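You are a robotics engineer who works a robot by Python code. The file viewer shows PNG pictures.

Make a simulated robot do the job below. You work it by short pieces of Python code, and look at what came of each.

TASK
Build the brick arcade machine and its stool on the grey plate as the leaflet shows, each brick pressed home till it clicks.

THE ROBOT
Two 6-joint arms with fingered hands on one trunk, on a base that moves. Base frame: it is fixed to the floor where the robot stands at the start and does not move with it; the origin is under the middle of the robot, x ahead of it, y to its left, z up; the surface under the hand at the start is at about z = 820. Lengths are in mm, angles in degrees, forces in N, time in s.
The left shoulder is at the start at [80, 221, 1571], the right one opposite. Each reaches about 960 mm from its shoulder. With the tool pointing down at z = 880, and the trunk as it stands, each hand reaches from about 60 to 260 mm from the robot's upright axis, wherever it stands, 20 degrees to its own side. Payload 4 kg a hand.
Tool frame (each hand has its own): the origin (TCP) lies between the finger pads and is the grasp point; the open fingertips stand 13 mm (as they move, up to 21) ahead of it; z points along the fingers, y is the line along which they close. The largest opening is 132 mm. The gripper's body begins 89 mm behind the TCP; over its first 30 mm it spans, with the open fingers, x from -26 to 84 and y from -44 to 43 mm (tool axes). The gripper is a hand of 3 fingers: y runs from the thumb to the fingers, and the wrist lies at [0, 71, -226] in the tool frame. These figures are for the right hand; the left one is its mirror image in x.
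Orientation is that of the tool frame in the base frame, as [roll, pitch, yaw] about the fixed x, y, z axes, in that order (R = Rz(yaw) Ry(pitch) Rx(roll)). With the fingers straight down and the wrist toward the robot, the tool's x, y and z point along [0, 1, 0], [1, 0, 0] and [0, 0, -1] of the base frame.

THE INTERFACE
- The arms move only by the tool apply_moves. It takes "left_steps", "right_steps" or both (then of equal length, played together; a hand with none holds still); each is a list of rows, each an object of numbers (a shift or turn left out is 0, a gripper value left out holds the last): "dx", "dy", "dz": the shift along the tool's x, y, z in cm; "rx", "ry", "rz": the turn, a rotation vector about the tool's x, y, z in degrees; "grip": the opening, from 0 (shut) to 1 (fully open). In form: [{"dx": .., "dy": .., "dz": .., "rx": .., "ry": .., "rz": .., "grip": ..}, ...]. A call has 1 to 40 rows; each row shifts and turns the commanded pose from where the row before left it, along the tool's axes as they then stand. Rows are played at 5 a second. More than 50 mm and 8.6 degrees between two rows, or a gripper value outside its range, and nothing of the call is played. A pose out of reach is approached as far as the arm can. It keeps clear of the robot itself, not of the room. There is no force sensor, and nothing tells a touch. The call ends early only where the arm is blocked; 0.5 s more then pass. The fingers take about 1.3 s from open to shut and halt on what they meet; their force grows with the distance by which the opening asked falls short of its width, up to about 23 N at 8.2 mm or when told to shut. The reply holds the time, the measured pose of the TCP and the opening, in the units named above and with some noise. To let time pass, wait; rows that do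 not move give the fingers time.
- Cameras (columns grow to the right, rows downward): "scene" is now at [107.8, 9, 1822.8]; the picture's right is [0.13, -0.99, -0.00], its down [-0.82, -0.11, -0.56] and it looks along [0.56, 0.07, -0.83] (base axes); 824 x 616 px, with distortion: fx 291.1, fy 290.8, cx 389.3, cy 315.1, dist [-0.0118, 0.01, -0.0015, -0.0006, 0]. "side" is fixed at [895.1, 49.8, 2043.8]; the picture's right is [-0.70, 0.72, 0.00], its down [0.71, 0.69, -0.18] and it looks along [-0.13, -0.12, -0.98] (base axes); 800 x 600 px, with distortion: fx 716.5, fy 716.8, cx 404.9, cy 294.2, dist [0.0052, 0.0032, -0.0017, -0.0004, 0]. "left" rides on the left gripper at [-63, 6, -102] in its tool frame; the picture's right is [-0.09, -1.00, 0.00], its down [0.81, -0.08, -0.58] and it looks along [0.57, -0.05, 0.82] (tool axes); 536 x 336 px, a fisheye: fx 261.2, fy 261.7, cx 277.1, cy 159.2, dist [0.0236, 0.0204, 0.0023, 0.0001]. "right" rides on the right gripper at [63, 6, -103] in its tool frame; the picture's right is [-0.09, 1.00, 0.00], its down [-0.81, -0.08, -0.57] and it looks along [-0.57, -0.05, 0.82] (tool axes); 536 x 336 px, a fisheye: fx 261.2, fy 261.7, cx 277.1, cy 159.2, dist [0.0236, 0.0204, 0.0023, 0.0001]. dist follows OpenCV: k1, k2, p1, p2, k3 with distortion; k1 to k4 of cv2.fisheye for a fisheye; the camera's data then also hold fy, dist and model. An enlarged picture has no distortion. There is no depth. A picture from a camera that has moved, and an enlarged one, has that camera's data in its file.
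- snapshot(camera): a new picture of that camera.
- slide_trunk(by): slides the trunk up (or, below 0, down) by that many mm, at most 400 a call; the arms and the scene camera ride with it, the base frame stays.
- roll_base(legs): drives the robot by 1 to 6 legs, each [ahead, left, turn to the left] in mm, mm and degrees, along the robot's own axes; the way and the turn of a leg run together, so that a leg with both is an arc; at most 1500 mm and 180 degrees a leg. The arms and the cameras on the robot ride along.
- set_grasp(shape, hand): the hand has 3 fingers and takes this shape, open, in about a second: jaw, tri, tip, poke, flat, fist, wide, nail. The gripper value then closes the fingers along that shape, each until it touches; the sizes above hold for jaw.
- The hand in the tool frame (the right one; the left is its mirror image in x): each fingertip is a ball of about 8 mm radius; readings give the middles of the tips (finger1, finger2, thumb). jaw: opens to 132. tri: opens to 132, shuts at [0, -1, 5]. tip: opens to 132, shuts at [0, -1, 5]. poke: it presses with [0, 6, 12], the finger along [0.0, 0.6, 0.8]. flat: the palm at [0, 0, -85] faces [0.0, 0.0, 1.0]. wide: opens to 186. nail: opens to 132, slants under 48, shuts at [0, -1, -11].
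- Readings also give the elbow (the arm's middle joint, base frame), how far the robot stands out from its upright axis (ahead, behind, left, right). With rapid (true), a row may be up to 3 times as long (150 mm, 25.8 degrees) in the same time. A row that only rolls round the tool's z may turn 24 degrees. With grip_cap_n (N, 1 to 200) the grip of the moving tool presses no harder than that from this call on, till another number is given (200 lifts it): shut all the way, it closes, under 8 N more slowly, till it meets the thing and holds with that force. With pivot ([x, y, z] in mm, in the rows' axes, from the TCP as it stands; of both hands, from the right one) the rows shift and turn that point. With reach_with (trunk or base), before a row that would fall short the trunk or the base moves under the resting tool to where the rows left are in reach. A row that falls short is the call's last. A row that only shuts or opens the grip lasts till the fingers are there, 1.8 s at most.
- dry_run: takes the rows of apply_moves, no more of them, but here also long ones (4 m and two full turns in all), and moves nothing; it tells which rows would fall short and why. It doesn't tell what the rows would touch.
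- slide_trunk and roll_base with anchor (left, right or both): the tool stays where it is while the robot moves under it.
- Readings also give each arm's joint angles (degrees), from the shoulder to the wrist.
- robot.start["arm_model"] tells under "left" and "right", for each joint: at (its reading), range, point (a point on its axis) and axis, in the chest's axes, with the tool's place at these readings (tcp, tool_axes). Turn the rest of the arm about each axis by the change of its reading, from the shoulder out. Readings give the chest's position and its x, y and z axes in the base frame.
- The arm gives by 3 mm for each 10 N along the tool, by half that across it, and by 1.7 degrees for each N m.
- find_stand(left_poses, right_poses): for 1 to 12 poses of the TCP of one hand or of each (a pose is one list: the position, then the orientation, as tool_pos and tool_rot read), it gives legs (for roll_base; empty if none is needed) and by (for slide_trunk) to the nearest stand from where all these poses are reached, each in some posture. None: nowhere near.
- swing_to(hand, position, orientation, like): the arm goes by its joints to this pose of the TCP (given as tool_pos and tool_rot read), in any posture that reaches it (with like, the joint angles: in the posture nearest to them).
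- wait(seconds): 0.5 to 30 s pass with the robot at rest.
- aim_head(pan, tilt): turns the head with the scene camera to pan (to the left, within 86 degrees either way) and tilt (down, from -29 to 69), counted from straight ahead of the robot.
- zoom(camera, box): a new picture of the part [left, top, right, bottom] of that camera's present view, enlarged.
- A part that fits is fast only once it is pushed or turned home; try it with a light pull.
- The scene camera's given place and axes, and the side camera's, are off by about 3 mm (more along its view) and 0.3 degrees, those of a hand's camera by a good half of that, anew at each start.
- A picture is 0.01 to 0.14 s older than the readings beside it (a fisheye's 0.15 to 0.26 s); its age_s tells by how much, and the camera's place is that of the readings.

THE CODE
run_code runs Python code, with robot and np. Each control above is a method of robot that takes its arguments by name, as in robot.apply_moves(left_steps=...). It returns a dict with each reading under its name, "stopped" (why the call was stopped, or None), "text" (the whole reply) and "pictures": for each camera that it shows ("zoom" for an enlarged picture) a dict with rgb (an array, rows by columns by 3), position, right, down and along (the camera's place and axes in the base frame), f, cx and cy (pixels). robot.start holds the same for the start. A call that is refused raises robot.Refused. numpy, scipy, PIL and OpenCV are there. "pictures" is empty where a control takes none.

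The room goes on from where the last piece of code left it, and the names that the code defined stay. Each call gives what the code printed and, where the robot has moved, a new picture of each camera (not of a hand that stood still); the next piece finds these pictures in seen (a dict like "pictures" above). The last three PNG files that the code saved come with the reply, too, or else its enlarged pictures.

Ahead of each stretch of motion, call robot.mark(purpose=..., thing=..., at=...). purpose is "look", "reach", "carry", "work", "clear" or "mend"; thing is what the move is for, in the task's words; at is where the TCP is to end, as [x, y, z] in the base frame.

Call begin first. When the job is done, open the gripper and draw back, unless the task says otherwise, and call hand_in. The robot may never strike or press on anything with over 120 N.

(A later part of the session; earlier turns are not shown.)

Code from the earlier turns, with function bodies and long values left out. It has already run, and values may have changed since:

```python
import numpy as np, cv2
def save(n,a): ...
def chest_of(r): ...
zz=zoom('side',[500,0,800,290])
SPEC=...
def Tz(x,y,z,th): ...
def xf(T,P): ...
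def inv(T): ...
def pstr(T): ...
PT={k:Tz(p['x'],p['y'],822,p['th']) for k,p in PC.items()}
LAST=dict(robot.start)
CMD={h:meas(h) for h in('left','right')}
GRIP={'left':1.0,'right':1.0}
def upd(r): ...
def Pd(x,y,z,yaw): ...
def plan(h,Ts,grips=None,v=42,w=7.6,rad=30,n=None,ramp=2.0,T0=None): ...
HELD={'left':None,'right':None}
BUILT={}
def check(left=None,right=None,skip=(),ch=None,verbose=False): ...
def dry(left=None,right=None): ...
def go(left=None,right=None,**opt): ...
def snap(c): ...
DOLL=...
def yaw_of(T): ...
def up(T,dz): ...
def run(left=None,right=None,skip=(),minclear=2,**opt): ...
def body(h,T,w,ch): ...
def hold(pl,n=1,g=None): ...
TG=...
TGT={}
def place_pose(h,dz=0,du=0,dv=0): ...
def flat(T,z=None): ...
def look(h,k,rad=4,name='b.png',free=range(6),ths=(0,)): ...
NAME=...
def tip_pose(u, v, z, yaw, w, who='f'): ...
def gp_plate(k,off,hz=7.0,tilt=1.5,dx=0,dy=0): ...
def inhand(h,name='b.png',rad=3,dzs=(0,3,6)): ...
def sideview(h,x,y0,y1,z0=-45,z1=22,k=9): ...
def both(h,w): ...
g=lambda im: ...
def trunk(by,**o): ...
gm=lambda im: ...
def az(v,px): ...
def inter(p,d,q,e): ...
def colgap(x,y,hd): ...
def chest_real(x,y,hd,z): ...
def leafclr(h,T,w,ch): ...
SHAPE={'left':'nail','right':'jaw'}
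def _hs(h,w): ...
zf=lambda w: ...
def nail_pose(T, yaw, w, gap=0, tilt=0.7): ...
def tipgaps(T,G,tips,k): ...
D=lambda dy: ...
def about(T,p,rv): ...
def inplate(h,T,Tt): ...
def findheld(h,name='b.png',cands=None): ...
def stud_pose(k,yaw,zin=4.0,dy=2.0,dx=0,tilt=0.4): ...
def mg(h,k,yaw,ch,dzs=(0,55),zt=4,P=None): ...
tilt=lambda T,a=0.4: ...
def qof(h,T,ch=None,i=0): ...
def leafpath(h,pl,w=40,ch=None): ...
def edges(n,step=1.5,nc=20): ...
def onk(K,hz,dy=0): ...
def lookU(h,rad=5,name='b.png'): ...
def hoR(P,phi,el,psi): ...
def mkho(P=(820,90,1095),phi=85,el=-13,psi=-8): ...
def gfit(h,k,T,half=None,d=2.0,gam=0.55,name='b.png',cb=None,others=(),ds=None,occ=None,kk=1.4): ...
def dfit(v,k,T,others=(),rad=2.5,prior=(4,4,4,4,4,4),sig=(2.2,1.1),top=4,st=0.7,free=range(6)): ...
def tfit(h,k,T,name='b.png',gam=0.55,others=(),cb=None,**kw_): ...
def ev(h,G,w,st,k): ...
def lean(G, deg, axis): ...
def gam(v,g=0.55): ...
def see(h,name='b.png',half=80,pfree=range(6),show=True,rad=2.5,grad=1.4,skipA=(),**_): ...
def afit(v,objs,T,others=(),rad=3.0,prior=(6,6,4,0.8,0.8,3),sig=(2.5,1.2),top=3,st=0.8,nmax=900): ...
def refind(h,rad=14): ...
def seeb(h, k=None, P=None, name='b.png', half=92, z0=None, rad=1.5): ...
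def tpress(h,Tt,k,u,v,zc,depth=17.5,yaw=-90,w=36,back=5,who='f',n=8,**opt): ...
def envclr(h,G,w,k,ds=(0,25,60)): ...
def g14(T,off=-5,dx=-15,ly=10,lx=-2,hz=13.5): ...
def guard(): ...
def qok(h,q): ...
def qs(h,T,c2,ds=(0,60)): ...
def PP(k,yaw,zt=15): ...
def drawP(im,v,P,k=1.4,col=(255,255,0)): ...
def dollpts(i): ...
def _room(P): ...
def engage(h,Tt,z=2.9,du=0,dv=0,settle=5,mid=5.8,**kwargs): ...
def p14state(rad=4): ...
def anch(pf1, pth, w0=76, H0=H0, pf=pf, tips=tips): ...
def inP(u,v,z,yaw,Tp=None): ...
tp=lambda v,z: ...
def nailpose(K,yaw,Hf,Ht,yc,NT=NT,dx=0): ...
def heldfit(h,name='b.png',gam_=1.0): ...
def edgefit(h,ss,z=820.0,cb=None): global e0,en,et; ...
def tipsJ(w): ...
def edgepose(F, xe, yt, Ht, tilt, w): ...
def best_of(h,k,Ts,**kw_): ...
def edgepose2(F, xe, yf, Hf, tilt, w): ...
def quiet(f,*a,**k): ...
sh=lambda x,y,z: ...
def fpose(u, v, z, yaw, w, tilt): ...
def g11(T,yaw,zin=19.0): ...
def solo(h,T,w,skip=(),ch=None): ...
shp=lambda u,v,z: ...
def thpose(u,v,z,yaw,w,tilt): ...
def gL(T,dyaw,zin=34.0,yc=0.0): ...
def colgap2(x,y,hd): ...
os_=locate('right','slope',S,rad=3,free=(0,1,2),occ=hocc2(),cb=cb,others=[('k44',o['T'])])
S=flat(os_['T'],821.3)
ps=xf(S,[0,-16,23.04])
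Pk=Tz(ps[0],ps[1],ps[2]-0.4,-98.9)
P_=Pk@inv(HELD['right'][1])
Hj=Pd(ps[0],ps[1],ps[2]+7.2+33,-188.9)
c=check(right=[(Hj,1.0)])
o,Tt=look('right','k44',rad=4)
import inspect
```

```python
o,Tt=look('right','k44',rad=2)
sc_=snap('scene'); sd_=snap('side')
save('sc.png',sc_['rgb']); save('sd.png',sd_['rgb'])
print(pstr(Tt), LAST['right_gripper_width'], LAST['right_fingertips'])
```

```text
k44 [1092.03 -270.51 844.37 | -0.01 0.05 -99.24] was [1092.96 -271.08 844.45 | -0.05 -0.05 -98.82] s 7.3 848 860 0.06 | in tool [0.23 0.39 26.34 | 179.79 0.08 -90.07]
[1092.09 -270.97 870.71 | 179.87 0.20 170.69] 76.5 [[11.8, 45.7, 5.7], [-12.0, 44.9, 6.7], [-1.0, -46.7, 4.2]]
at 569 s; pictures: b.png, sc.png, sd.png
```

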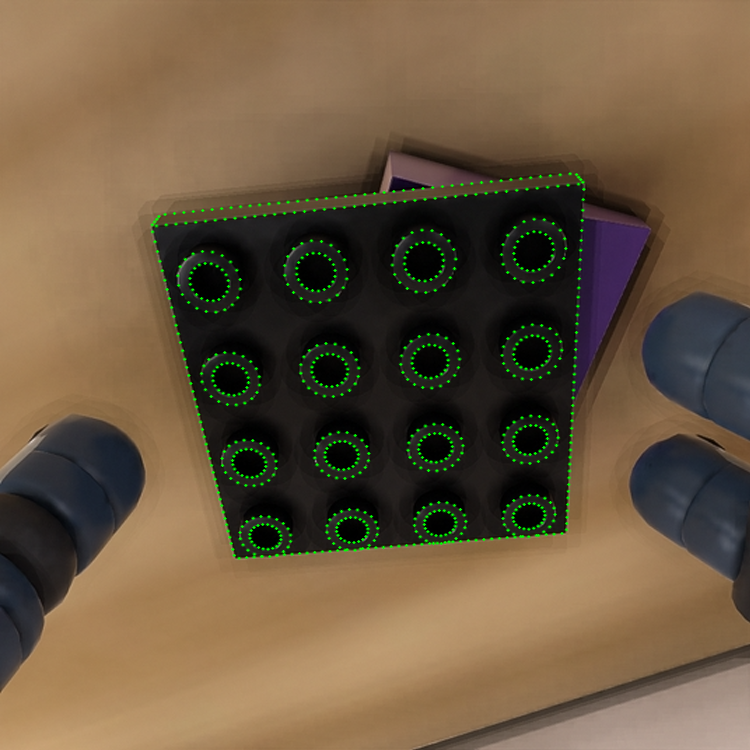

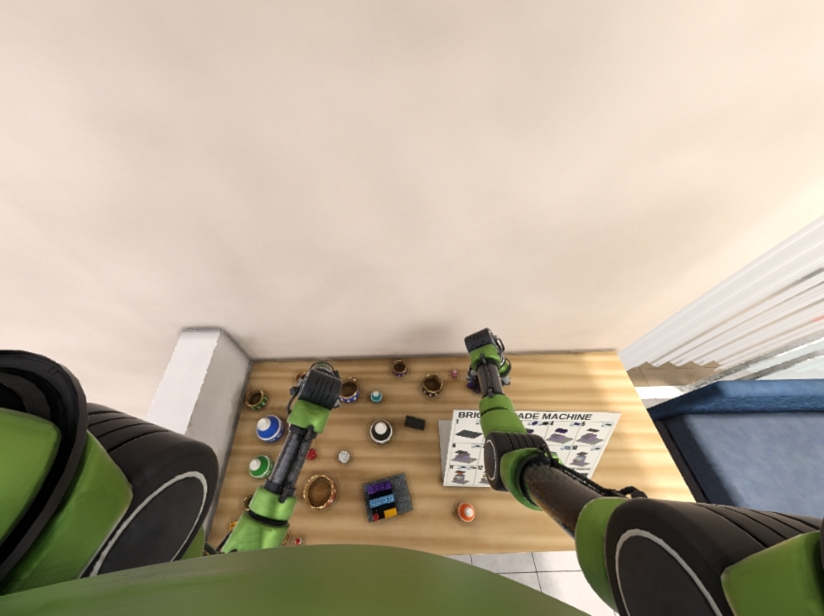

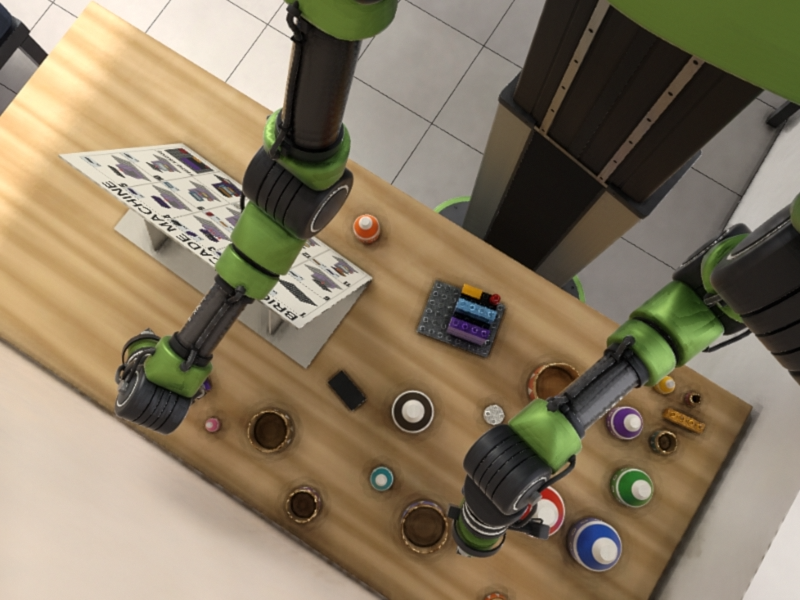

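```python
print(SPEC)
print({k:pstr(T) for k,T in TGT.items()})
```

```text
{'p24': (4, 2, 3, 'b'), 'p12': (2, 1, 3, 'b'), 'k22': (2, 2, 3, 'b'), 'k24': (4, 2, 1, 'b'), 'k34': (4, 3, 1, 'b'), 'p14': (4, 1, 3, 'b'), 'o14': (4, 1, 3, 'b'), 'win': (4, 1, 6, 'b'), 'k44': (4, 4, 1, 'b'), 'slo': (4, 3, 3, 's'), 'pla': (8, 6, 1, 'b'), 'oti': (2, 1, 1, 't'), 'kti': (4, 2, 1, 't'), 'r11': (1, 1, 3, 'r'), 'w22': (2, 2, 3, 'r'), 'r22': (2, 2, 1, 'r')}
{'p24R': '[-16.00 -16.00 6.40 | 0.00 0.00 0.00]', 'p24L': '[-16.00 16.00 6.40 | 0.00 0.00 0.00]', 'p12L': '[-40.00 -16.00 25.60 | 0.00 0.00 90.00]', 'p12R': '[8.00 -16.00 25.60 | 0.00 0.00 -90.00]', 'k22': '[-16.00 -16.00 25.60 | 0.00 0.00 0.00]', 'p24F': '[-16.00 16.00 25.60 | 0.00 0.00 0.00]', 'k24': '[-16.00 16.00 44.80 | 0.00 0.00 0.00]', 'k34': '[-16.00 -24.00 44.80 | 0.00 0.00 180.00]', 'p14R': '[-16.00 24.00 51.20 | 0.00 0.00 0.00]', 'p14L': '[-16.00 24.00 70.40 | 0.00 0.00 0.00]', 'otile': '[0.00 -40.00 51.20 | 0.00 0.00 0.00]', 'r11': '[-40.00 -40.00 51.20 | 0.00 0.00 66.88]', 'win': '[-16.00 -8.00 51.20 | 0.00 0.00 0.00]'}
at 569 s; pictures: none, as the robot has not moved
```

```python
h='right'
PT['k44']=flat(o['T'],o['T'][2,3]); 
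# keep the commanded pose, correct only by the measured offset
Tk=PT['k44']; Tg=Pd(Tk[0,3],Tk[1,3],Tk[2,3]+7.4,yaw_of(Tk)-90)
print(pstr(Tg),pstr(CMD[h]),pstr(Tt))
CMD[h]=Tt
pl=hold(plan(h,[Tg],grips=[71/132],n=4,ramp=1),2)
print(check(right=pl,skip=('k44','slope')),leafpath(h,pl))
robot.mark(purpose='reach',thing=NAME['k44'],at=Tg[:3,3].round().tolist())
r=run(right=pl,skip=('k44','slope'))
o,Tt=look('right','k44',rad=1.5)
print(inplate(h,o['T'],Tt).tolist())
```

```text
[1092.03 -270.51 851.77 | 180.00 0.00 170.76] [1092.20 -270.34 871.54 | 180.00 0.00 171.10] [1092.09 -270.97 870.71 | 179.87 0.20 170.69]
{'right': {'n': 6, 'clear': (32.2, 'doll3', 'fing', 3), 'margin': (29, 0), 'jump': 2, 'q': [-3, 18, 52, -39, -83, -66]}, 'arms': 261} ([54, 53, 52, 51, 51, 51], 29)
{'right': {'n': 6, 'clear': (32.2, 'doll3', 'fing', 3), 'margin': (29, 0), 'jump': 2, 'q': [-3, 18, 52, -39, -83, -66]}, 'arms': 261} 
right t 570.1 at [1092.8, -271.7, 851.9] [-179.9, -0.3, 170.8] err [ 0.8 -1.2  0.1] w 71.8 [[12.6, 43.1, 5.5], [-12.1, 42.9, 6.0], [0.3, -44.6, 3.7]]
k44 [1093.18 -270.84 844.30 | 0.11 0.05 -99.26] was [1092.03 -270.51 844.37 | 0.00 0.00 -99.24] s 7.5 831 850 0.05 | in tool [0.00 0.02 6.21 | -179.62 -0.10 -90.07]
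[[-43.1, -12.5, 0.7], [-42.9, 12.2, 0.1], [44.6, -0.3, 2.6]]
at 570 s; pictures: scene, right, side, b.png
```

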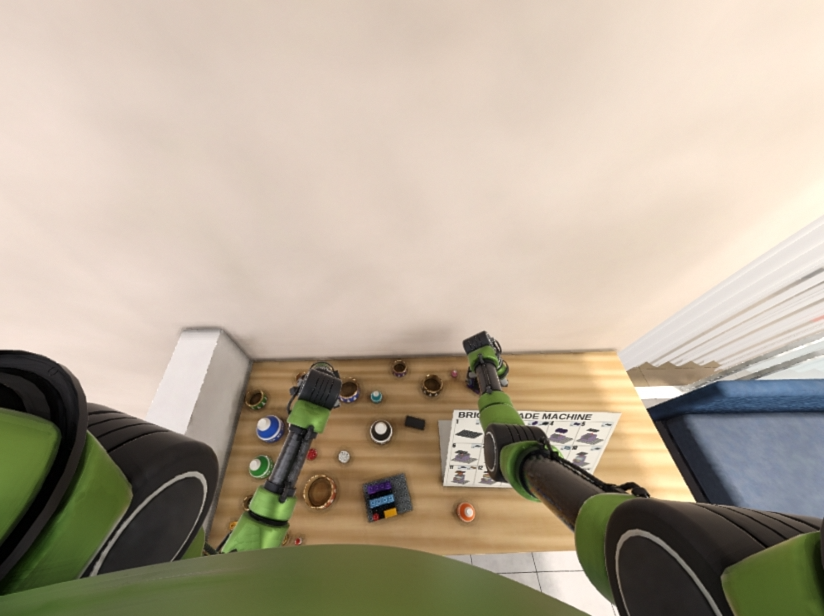

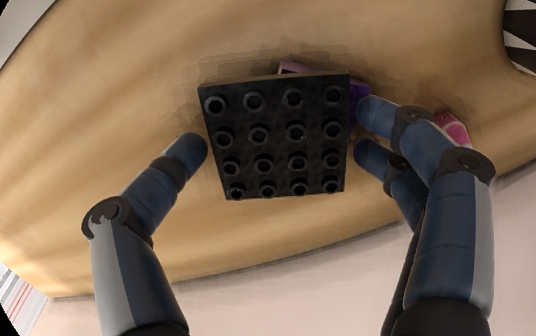

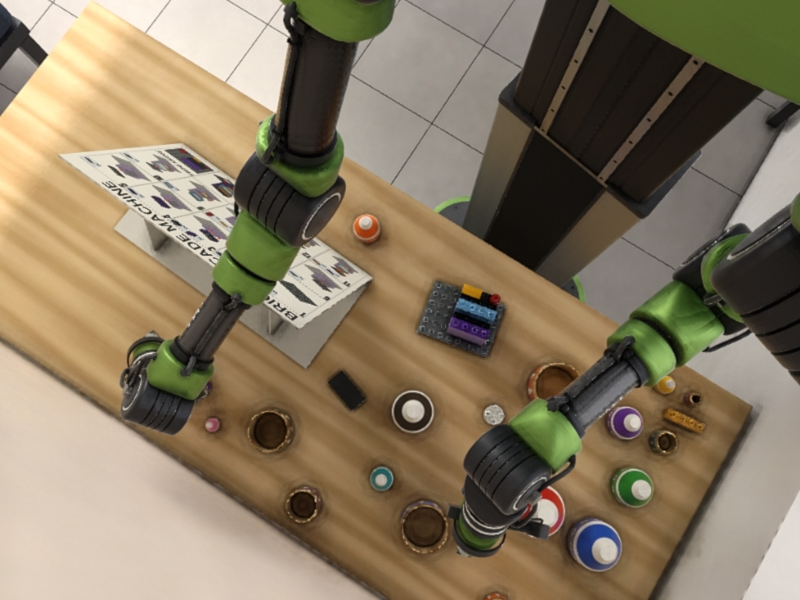

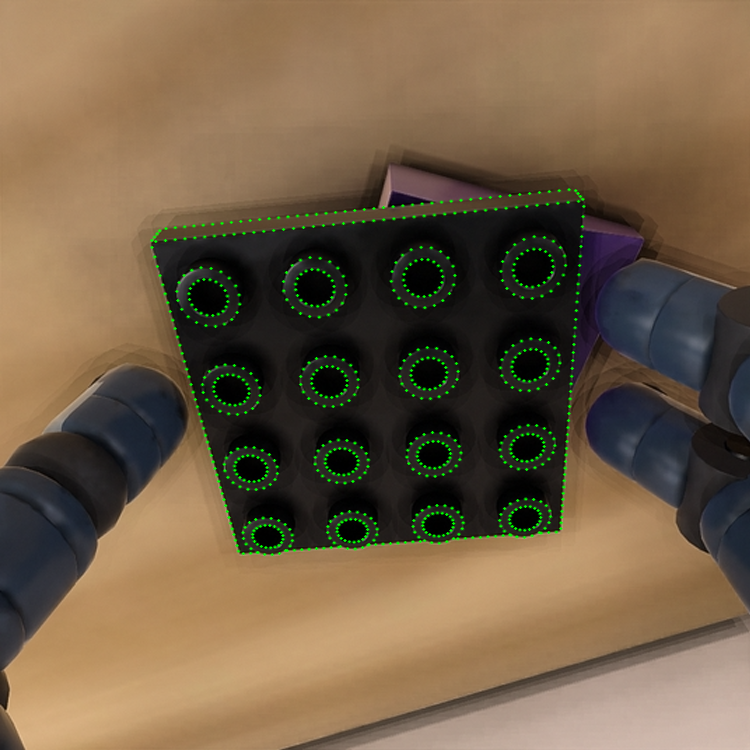

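```python
A=up(CMD[h],1.7)
robot.mark(purpose='reach',thing=NAME['k44'],at=A[:3,3].round().tolist())
r=go(right=[(A,None),(A,None),(A,0.0),(A,0.0)],grip_cap_n=12)
o2,Tt=look('right','k44',rad=1.5)
print(inplate(h,o2['T'],Tt).tolist())
```

```text
right t 572.0 at [1091.5, -271.9, 852.7] [-179.9, -0.3, 170.8] err [-0.5 -1.4 -0.8] w 58.4 [[11.4, 37.6, 4.7], [-11.9, 38.3, 5.1], [0.9, -37.8, 4.0]]
k44 [1093.25 -270.21 845.69 | -0.29 -0.58 -99.23] was [1092.03 -270.51 844.37 | 0.00 0.00 -99.24] s 7.1 801 821 0.05 | in tool [0.03 1.31 7.35 | -179.96 0.52 -90.04]
[[-36.3, -11.3, 3.0], [-37.0, 12.0, 2.6], [39.1, -0.9, 3.0]]
at 572 s; pictures: scene, right, side, b.png
```

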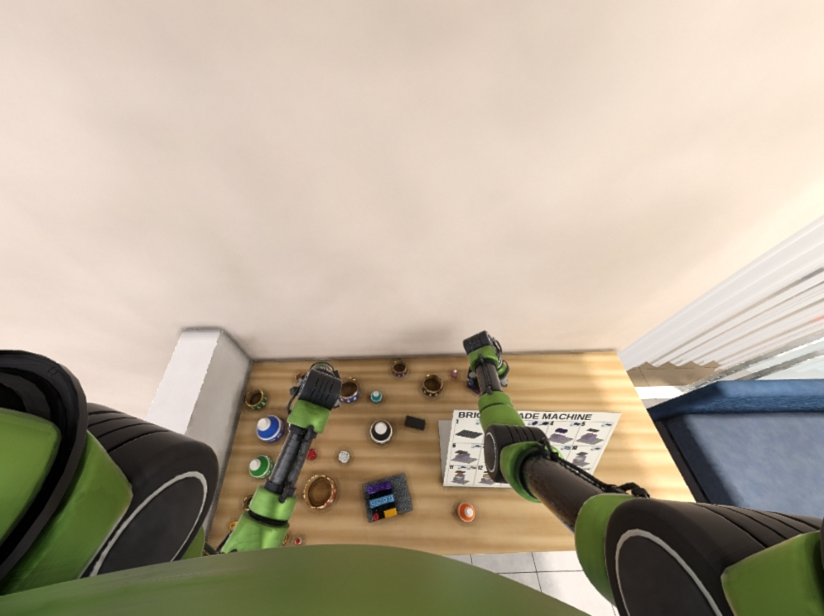

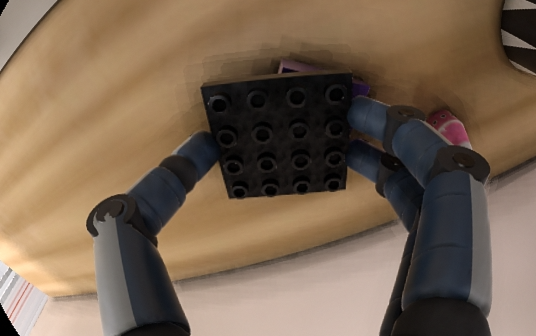

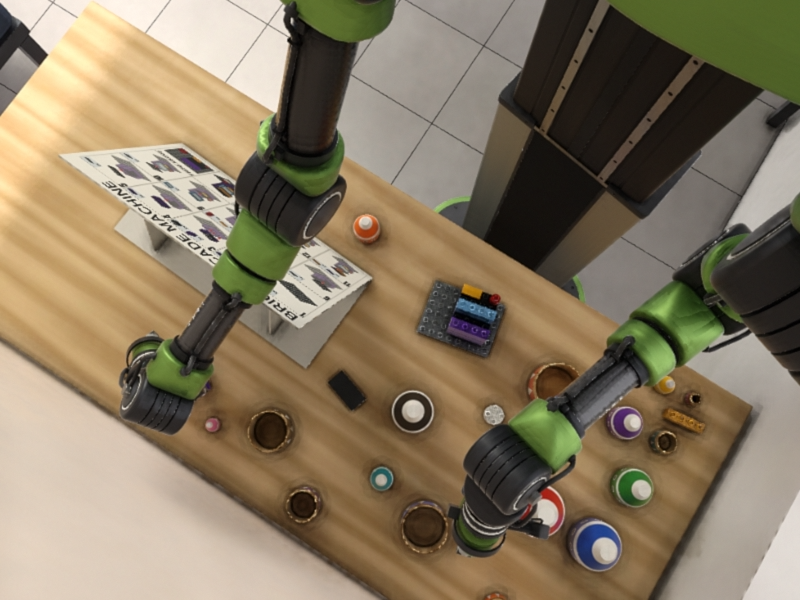

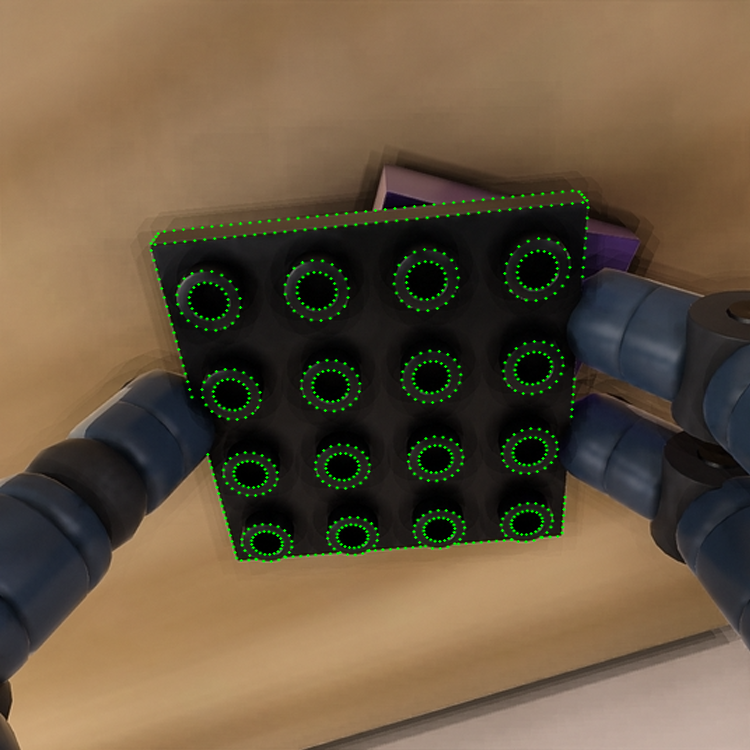

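```python
HELD[h]=('k44',inv(Tt)@o2['T']); TGT['k44']=Tz(-16,0,89.6,90); PT.pop('k44',None)
Hv=place_pose(h,13); print(pstr(Hv))
C=CMD[h]
way=[up(C,45),Pd(1100,-215,945,-172),Pd(1062,-62,968,-158),Pd(900,-10,985,-115),up(Hv,38),Hv]
pl=hold(plan(h,way,v=32,w=7,rad=35),5)
print(len(pl),check(right=pl,skip=('slope',)),leafpath(h,pl,60)); print(dry(right=pl[:40]))
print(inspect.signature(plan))
```

```text
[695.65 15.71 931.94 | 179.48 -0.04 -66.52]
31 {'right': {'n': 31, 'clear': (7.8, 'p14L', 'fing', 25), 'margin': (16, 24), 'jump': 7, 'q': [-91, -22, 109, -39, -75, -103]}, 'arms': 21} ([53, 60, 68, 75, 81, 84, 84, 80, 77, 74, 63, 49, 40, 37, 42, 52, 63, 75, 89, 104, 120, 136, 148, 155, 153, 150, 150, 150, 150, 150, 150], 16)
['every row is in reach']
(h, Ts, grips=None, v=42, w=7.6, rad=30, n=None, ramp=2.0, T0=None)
at 572 s; pictures: scene, side
```

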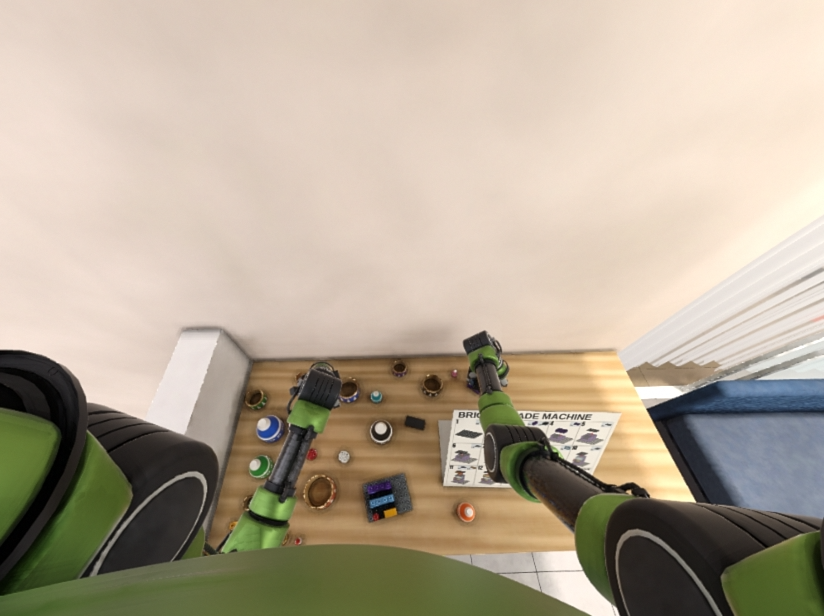

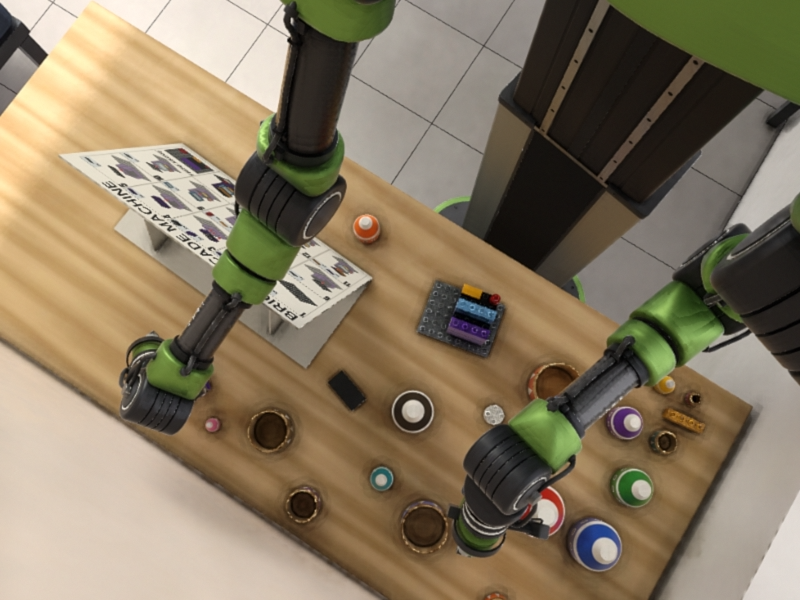

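```python
for mid in [(900,-10,985,-115),(900,-40,990,-115),(890,-45,990,-105),(880,-40,990,-125)]:
    way=[up(C,45),Pd(1100,-215,945,-172),Pd(1062,-62,968,-158),Pd(*mid),up(Hv,38),Hv]
    pl=hold(plan(h,way,v=32,w=7,rad=35),5)
    print(mid,len(pl),min(leafpath(h,pl,60)[0]),[check(right=[p],skip=('slope',))['arms'] for p in pl[10:27]])
```

```text
(900, -10, 985, -115) 31 37 [94, 68, 46, 30, 21, 22, 33, 53, 70, 86, 99, 109, 117, 117, 119, 121, 121]
(900, -40, 990, -115) 31 19 [96, 74, 57, 46, 42, 46, 56, 71, 88, 98, 106, 116, 120, 118, 119, 121, 121]
(890, -45, 990, -105) 31 10 [94, 75, 61, 53, 51, 55, 64, 76, 91, 100, 106, 115, 121, 119, 119, 121, 121]
(880, -40, 990, -125) 31 26 [79, 56, 40, 35, 40, 53, 68, 82, 93, 105, 109, 115, 119, 119, 119, 121, 121]
at 572 s; pictures: none, as the robot has not moved
```

```python
best=None
for mid in [(900,-20,1000,-118),(900,-22,1005,-118),(890,-25,1005,-122),(900,-25,1015,-118)]:
    way=[up(C,45),Pd(1100,-215,945,-172),Pd(1062,-62,975,-158),Pd(*mid),up(Hv,38),Hv]
    pl=hold(plan(h,way,v=32,w=7,rad=35),5); c=check(right=pl,skip=('slope',)); lf=min(leafpath(h,pl,60)[0])
    print(mid,len(pl),lf,c['arms'])
    sc=min(lf-3,c['arms'])
    if best is None or sc>best[0]: best=(sc,pl)
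pl=best[1]
assert best[0]>=27
robot.mark(purpose='carry',thing=NAME['k44'],at=Hv[:3,3].round().tolist())
r=run(right=pl,skip=('slope',))
Tt=see(h,half=90,rad=4)
```

```text
(900, -20, 1000, -118) 31 35 23
(900, -22, 1005, -118) 31 35 24
(890, -25, 1005, -122) 31 34 25
(900, -25, 1015, -118) 31 35 26
Traceback (most recent call last):
  File "code317", line 9, in <module>
    assert best[0]>=27
           ^^^^^^^^^^^
AssertionError
at 572 s; pictures: none, as the robot has not moved
```

```python
ch=chest_of(LAST)
PL,rL,labL,_=body('left',CMD['left'],24,ch)
for i,(T,g) in enumerate(pl):
    P,r_,lab,q=body('right',T,60,ch); Dm=np.linalg.norm(P[:,None]-PL[None],axis=2)-r_[:,None]-rL[None]
    a,b=np.unravel_index(Dm.argmin(),Dm.shape)
    if Dm.min()<60: print(i,pstr(T),round(Dm.min()),lab[a],P[a].round(),r_[a],labL[b],PL[b].round(),rL[b])
```

```text
12 [980.69 -43.43 995.08 | -180.00 0.00 -137.92] 45 wrist [ 923.   25. 1205.] 48.0 wrist [ 852.  146. 1216.] 48.0
13 [953.36 -37.19 1001.82 | 180.00 0.00 -131.18] 31 wrist [ 889.   25. 1212.] 48.0 wrist [ 852.  146. 1216.] 48.0
14 [925.94 -30.94 1008.41 | -180.00 0.00 -124.43] 26 wrist [ 855.   24. 1218.] 48.0 wrist [ 852.  146. 1216.] 48.0
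15 [896.95 -24.59 1011.11 | 180.00 -0.00 -117.68] 32 wrist [ 821.   22. 1221.] 48.0 wrist [ 852.  146. 1216.] 48.0
16 [871.90 -19.41 1008.70 | 179.93 -0.03 -110.94] 45 wrist [ 791.   19. 1219.] 48.0 wrist [ 852.  146. 1216.] 48.0
at 572 s; pictures: none, as the robot has not moved
```

```python
robot.mark(purpose='carry',thing=NAME['k44'],at=Hv[:3,3].round().tolist())
r=run(right=pl,skip=('slope',))
Tt=see(h,half=90,rad=4)
```

```text
{'right': {'n': 31, 'clear': (7.8, 'p14L', 'fing', 25), 'margin': (16, 9), 'jump': 7, 'q': [-91, -22, 109, -39, -75, -103]}, 'arms': 26} 
right t 578.3 at [693.4, 14.0, 934.2] [179.5, -0.1, -66.4] err [-2.3 -1.7  2.3] w 58.4 [[11.4, 37.6, 4.7], [-11.9, 38.3, 5.1], [0.9, -37.8, 4.0]]
off target [-1.91 -1.03 15.29 | -0.18 0.72 0.05] | in hand [-0.35 1.15 7.44 | -179.15 0.58 -89.96] | plate [701.83 -1.62 822.32 | 0.24 0.04 -66.63]
   tool [694.66 14.34 934.65 | 179.48 -0.09 -66.54] cmd [695.65 15.71 931.94 | 179.48 -0.04 -66.52] score 5.36 n 1819 1888 0.16 tips [[-36.4, -11.7, 3.3], [-37.1, 11.6, 2.5], [39.0, -1.2, 3.1]]
at 578 s; pictures: scene, right, side, b.png
```

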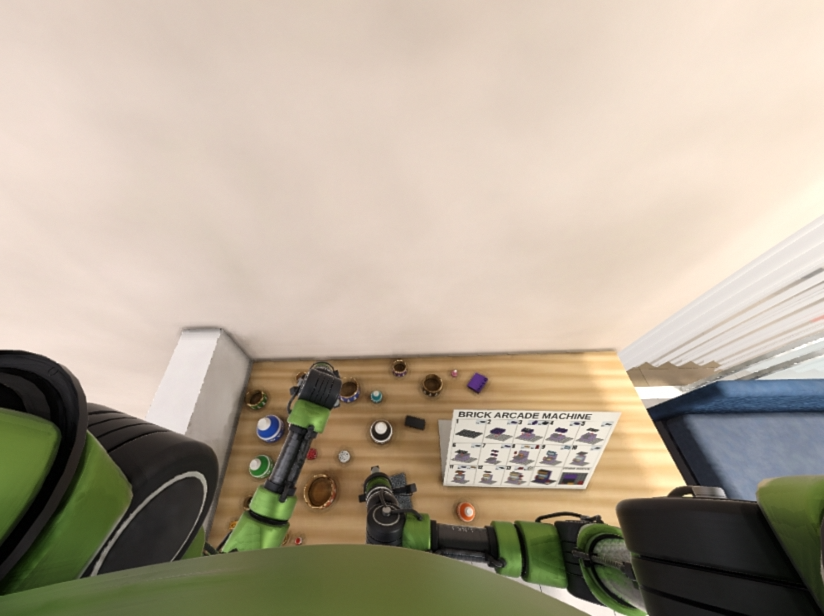

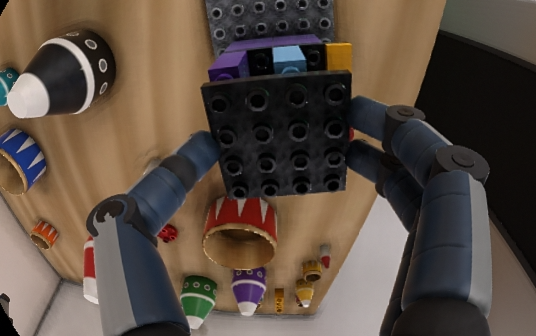

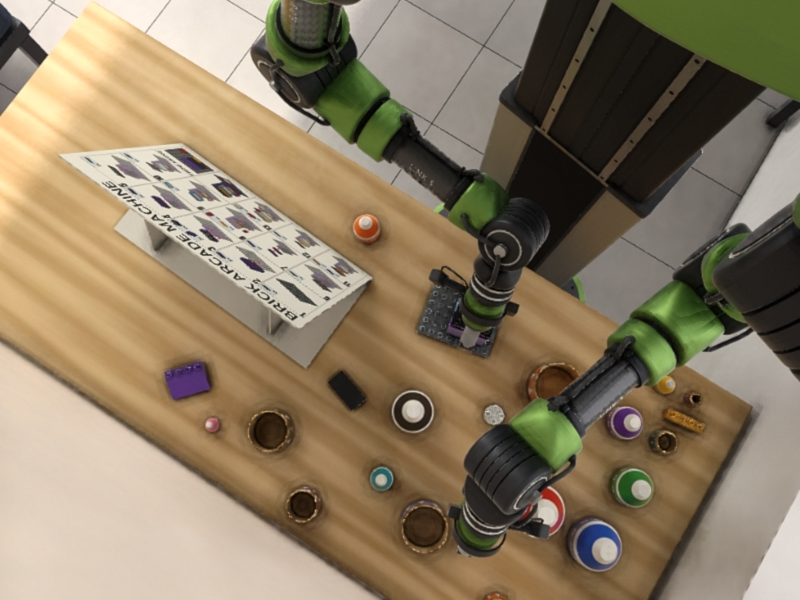

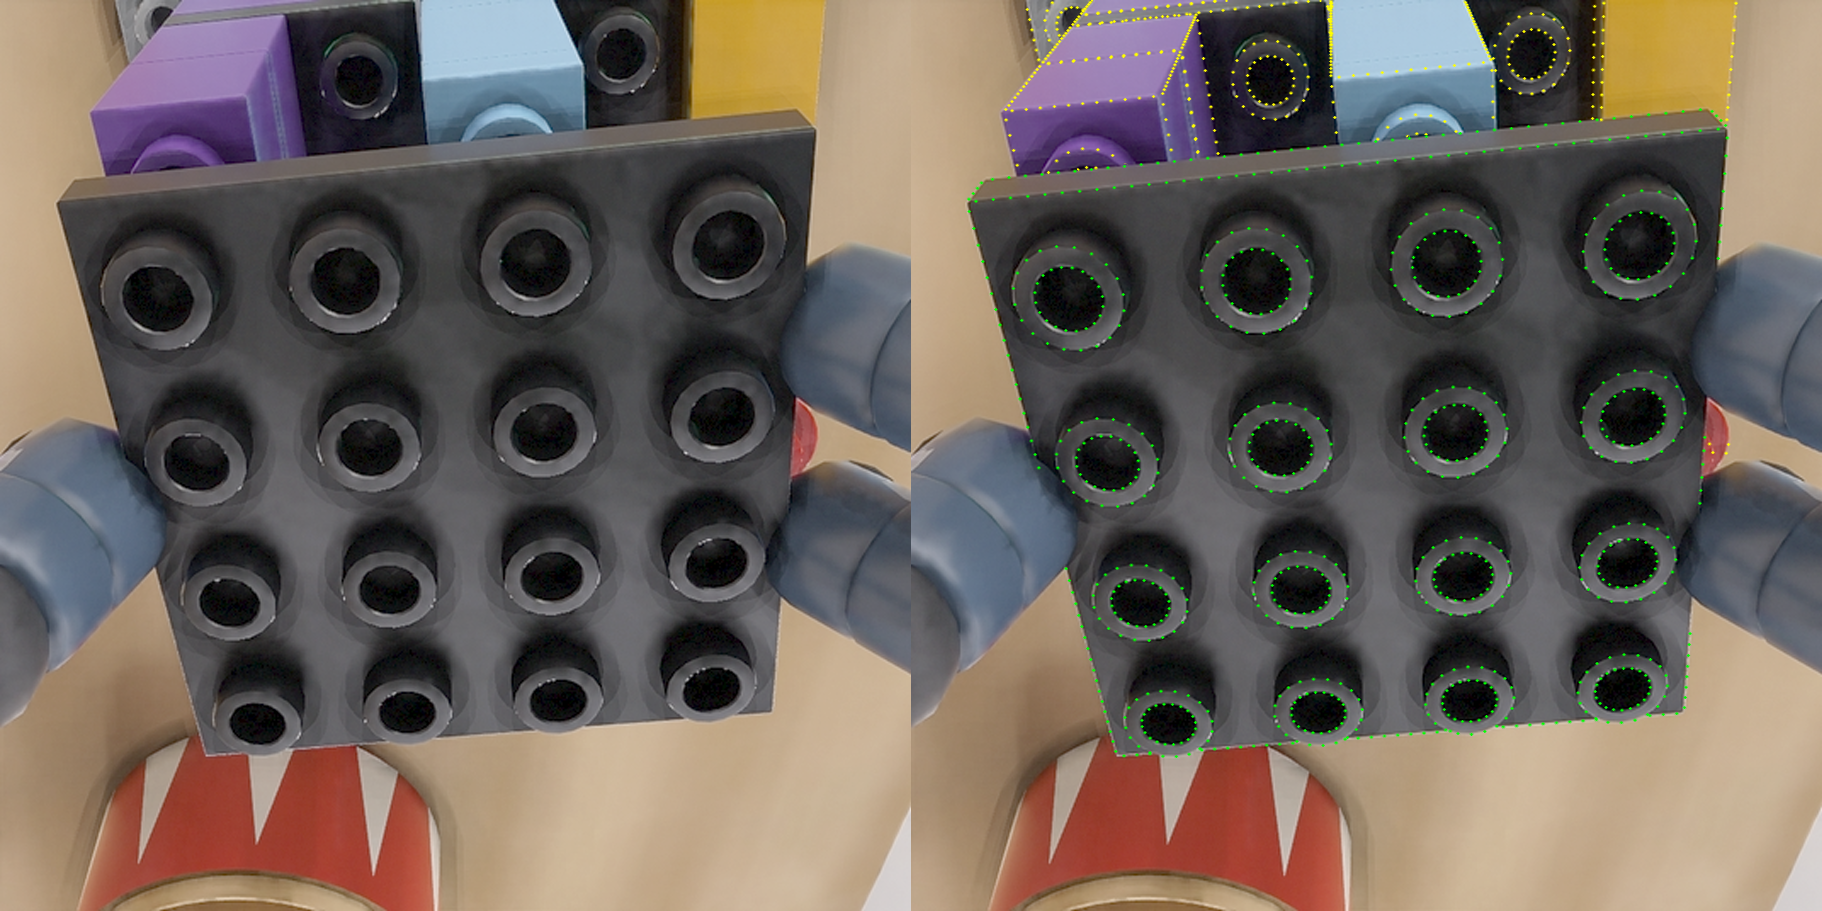

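```python
robot.mark(purpose='carry',thing=NAME['k44'],at=place_pose(h,3)[:3,3].round().tolist())
Tt=engage(h,Tt,z=3.0,half=90)
```

```text
right t 580.6 at [695.8, 12.2, 923.7] [179.3, -0.5, -66.4] err [-0.5 -0.9  1.3] w 58.4 [[11.4, 37.6, 4.7], [-11.9, 38.3, 5.1], [0.9, -37.8, 4.0]]
off target [0.35 0.38 3.60 | -0.28 0.05 0.02] | in hand [-0.25 1.15 7.14 | -179.40 0.42 -89.94] | plate [702.54 -1.25 822.72 | -0.00 0.02 -66.52]
   tool [697.87 13.56 923.05 | 179.30 -0.53 -66.44] cmd [696.34 13.10 922.37 | 179.66 -0.81 -66.59] score 5.41 n 2047 2074 0.18 tips [[-36.4, -11.7, 2.8], [-37.1, 11.6, 2.2], [39.0, -1.1, 2.9]]
at 581 s; pictures: scene, right, side, b.png
```

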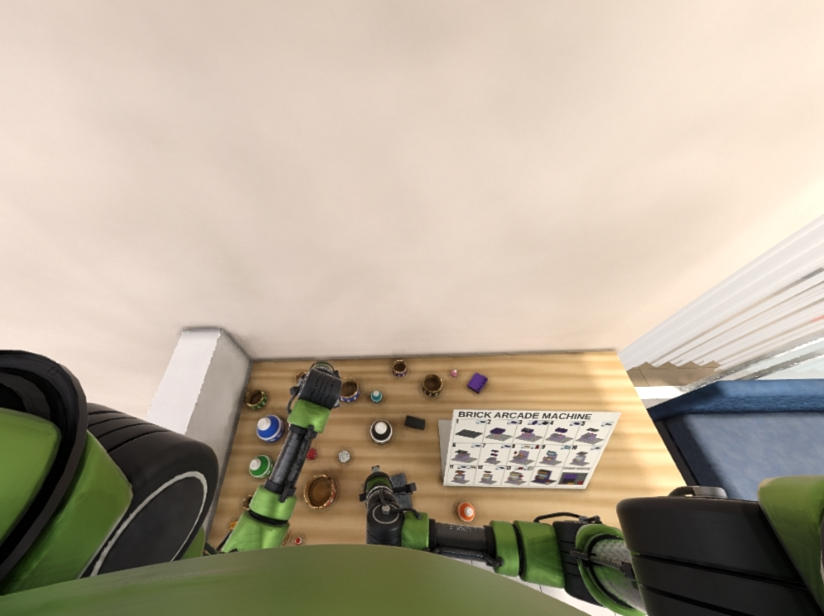

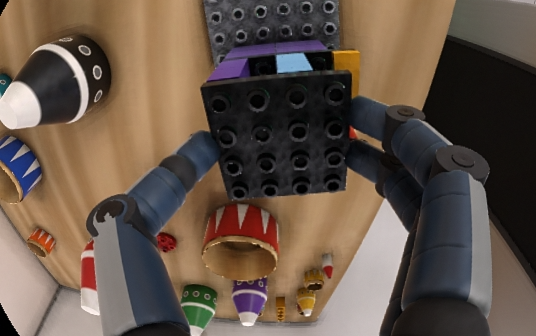

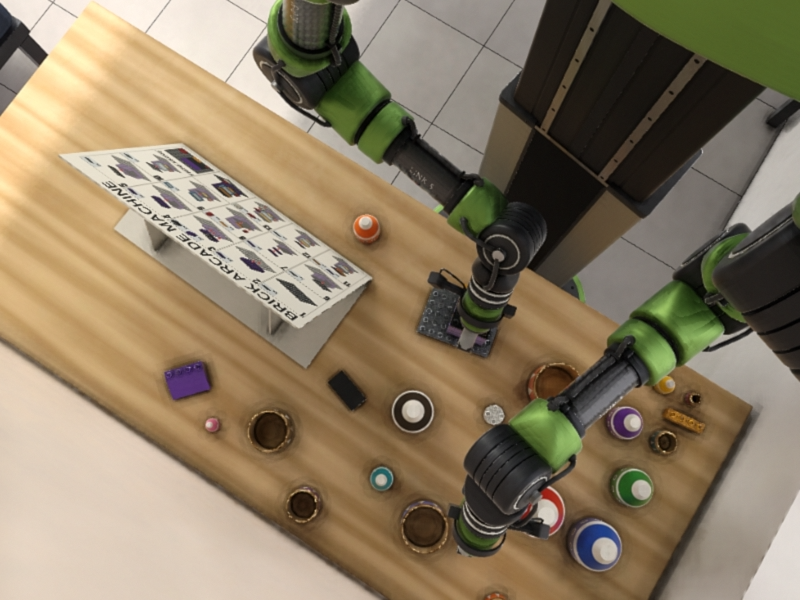

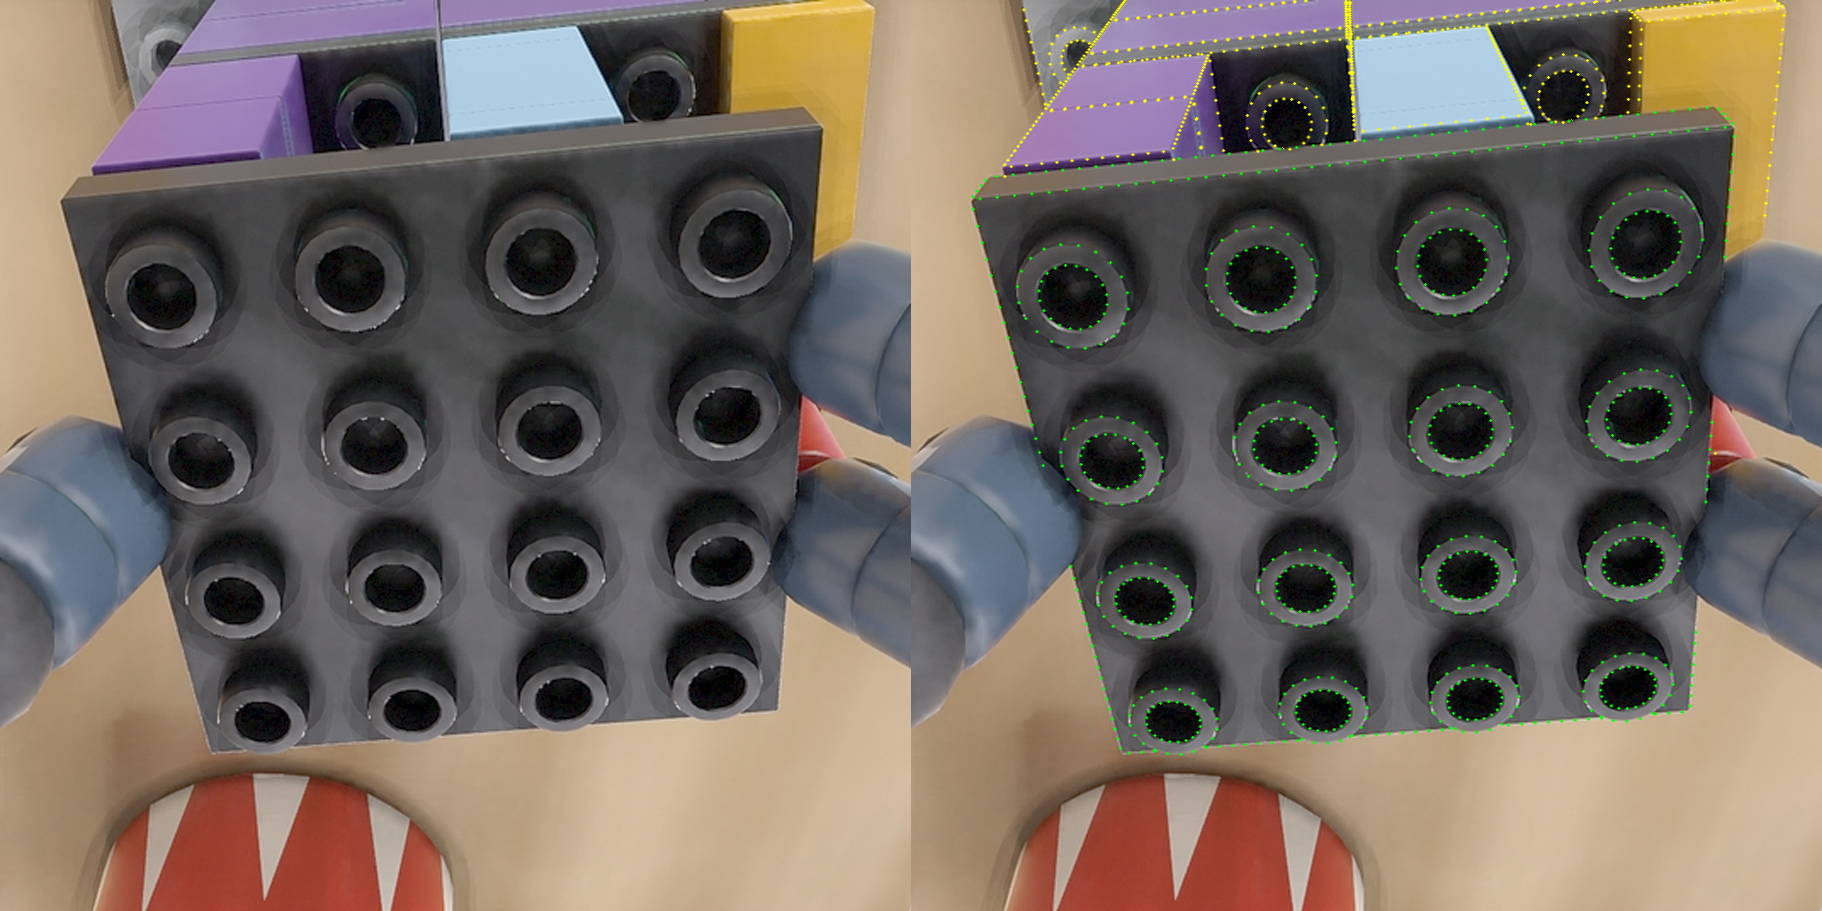

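```python
import linecache
PT['plate']=flat(PT['plate'],PT['plate'][2,3]); C=Tt.copy(); CMD[h]=up(Tt,-0.6)
zc=89.6+3.6+6.4+4.2+7.9
TP=tip_pose(-16,8,zc+4,0,36); print(pstr(TP),solo(h,TP,36),solo(h,up(TP,-22),36))
robot.mark(purpose='work',thing=NAME['k44'],at=up(TP,-8)[:3,3].round().tolist())
r=go(right=[(up(C,-0.4),None),(up(C,-0.4),75/132)],grip_cap_n=200); k=HELD[h][0]; BUILT[k]=TGT[k]; HELD[h]=None
pl=hold(plan(h,[up(C,21),up(TP,3),TP],[None,36/132,None],rad=6,v=9,ramp=1.5),4)
r=run(right=pl,minclear=-1); Tt=seeb(h,'k44',z0=3.5)
```

```text
[727.53 27.05 943.42 | 180.00 0.00 -66.52] ((17.1, 'p14L', 'fing'), 23, [-84, -21, 109, -37, -72, -111]) ((1.0, 'p14L', 'fing'), 23, [-84, -20, 105, -38, -69, -109])
right t 582.0 at [695.8, 12.3, 924.2] [179.3, -0.5, -66.4] err [-2.1 -1.3  1.5] w 73.5 [[12.0, 44.9, 5.3], [-11.7, 45.0, 4.3], [0.1, -46.3, 4.5]]
{'right': {'n': 12, 'clear': (4.2, 'k44', 'fing', 0), 'margin': (17, 0), 'jump': 2, 'q': [-84, -21, 110, -37, -72, -111]}, 'arms': 113} 
right t 584.7 at [726.6, 25.4, 942.9] [-179.7, -0.3, -66.5] err [-0.9 -1.7 -0.5] w 34.2 [[12.4, 25.5, 4.7], [-11.8, 24.9, 5.3], [-0.4, -27.0, 4.1]]
plate [702.64 -0.26 821.94 | -0.11 -0.04 -66.59] [5.41, 5.41] 3033 3089 0.18 tips in plate [[-3.2, 8.9, 116.3], [-27.4, 9.5, 115.6], [-16.1, 61.4, 117.2]]
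k44 off target [-0.08 -0.02 3.40 | -0.21 0.14 -0.03] 4.76
at 585 s; pictures: scene, right, side, b.png
```

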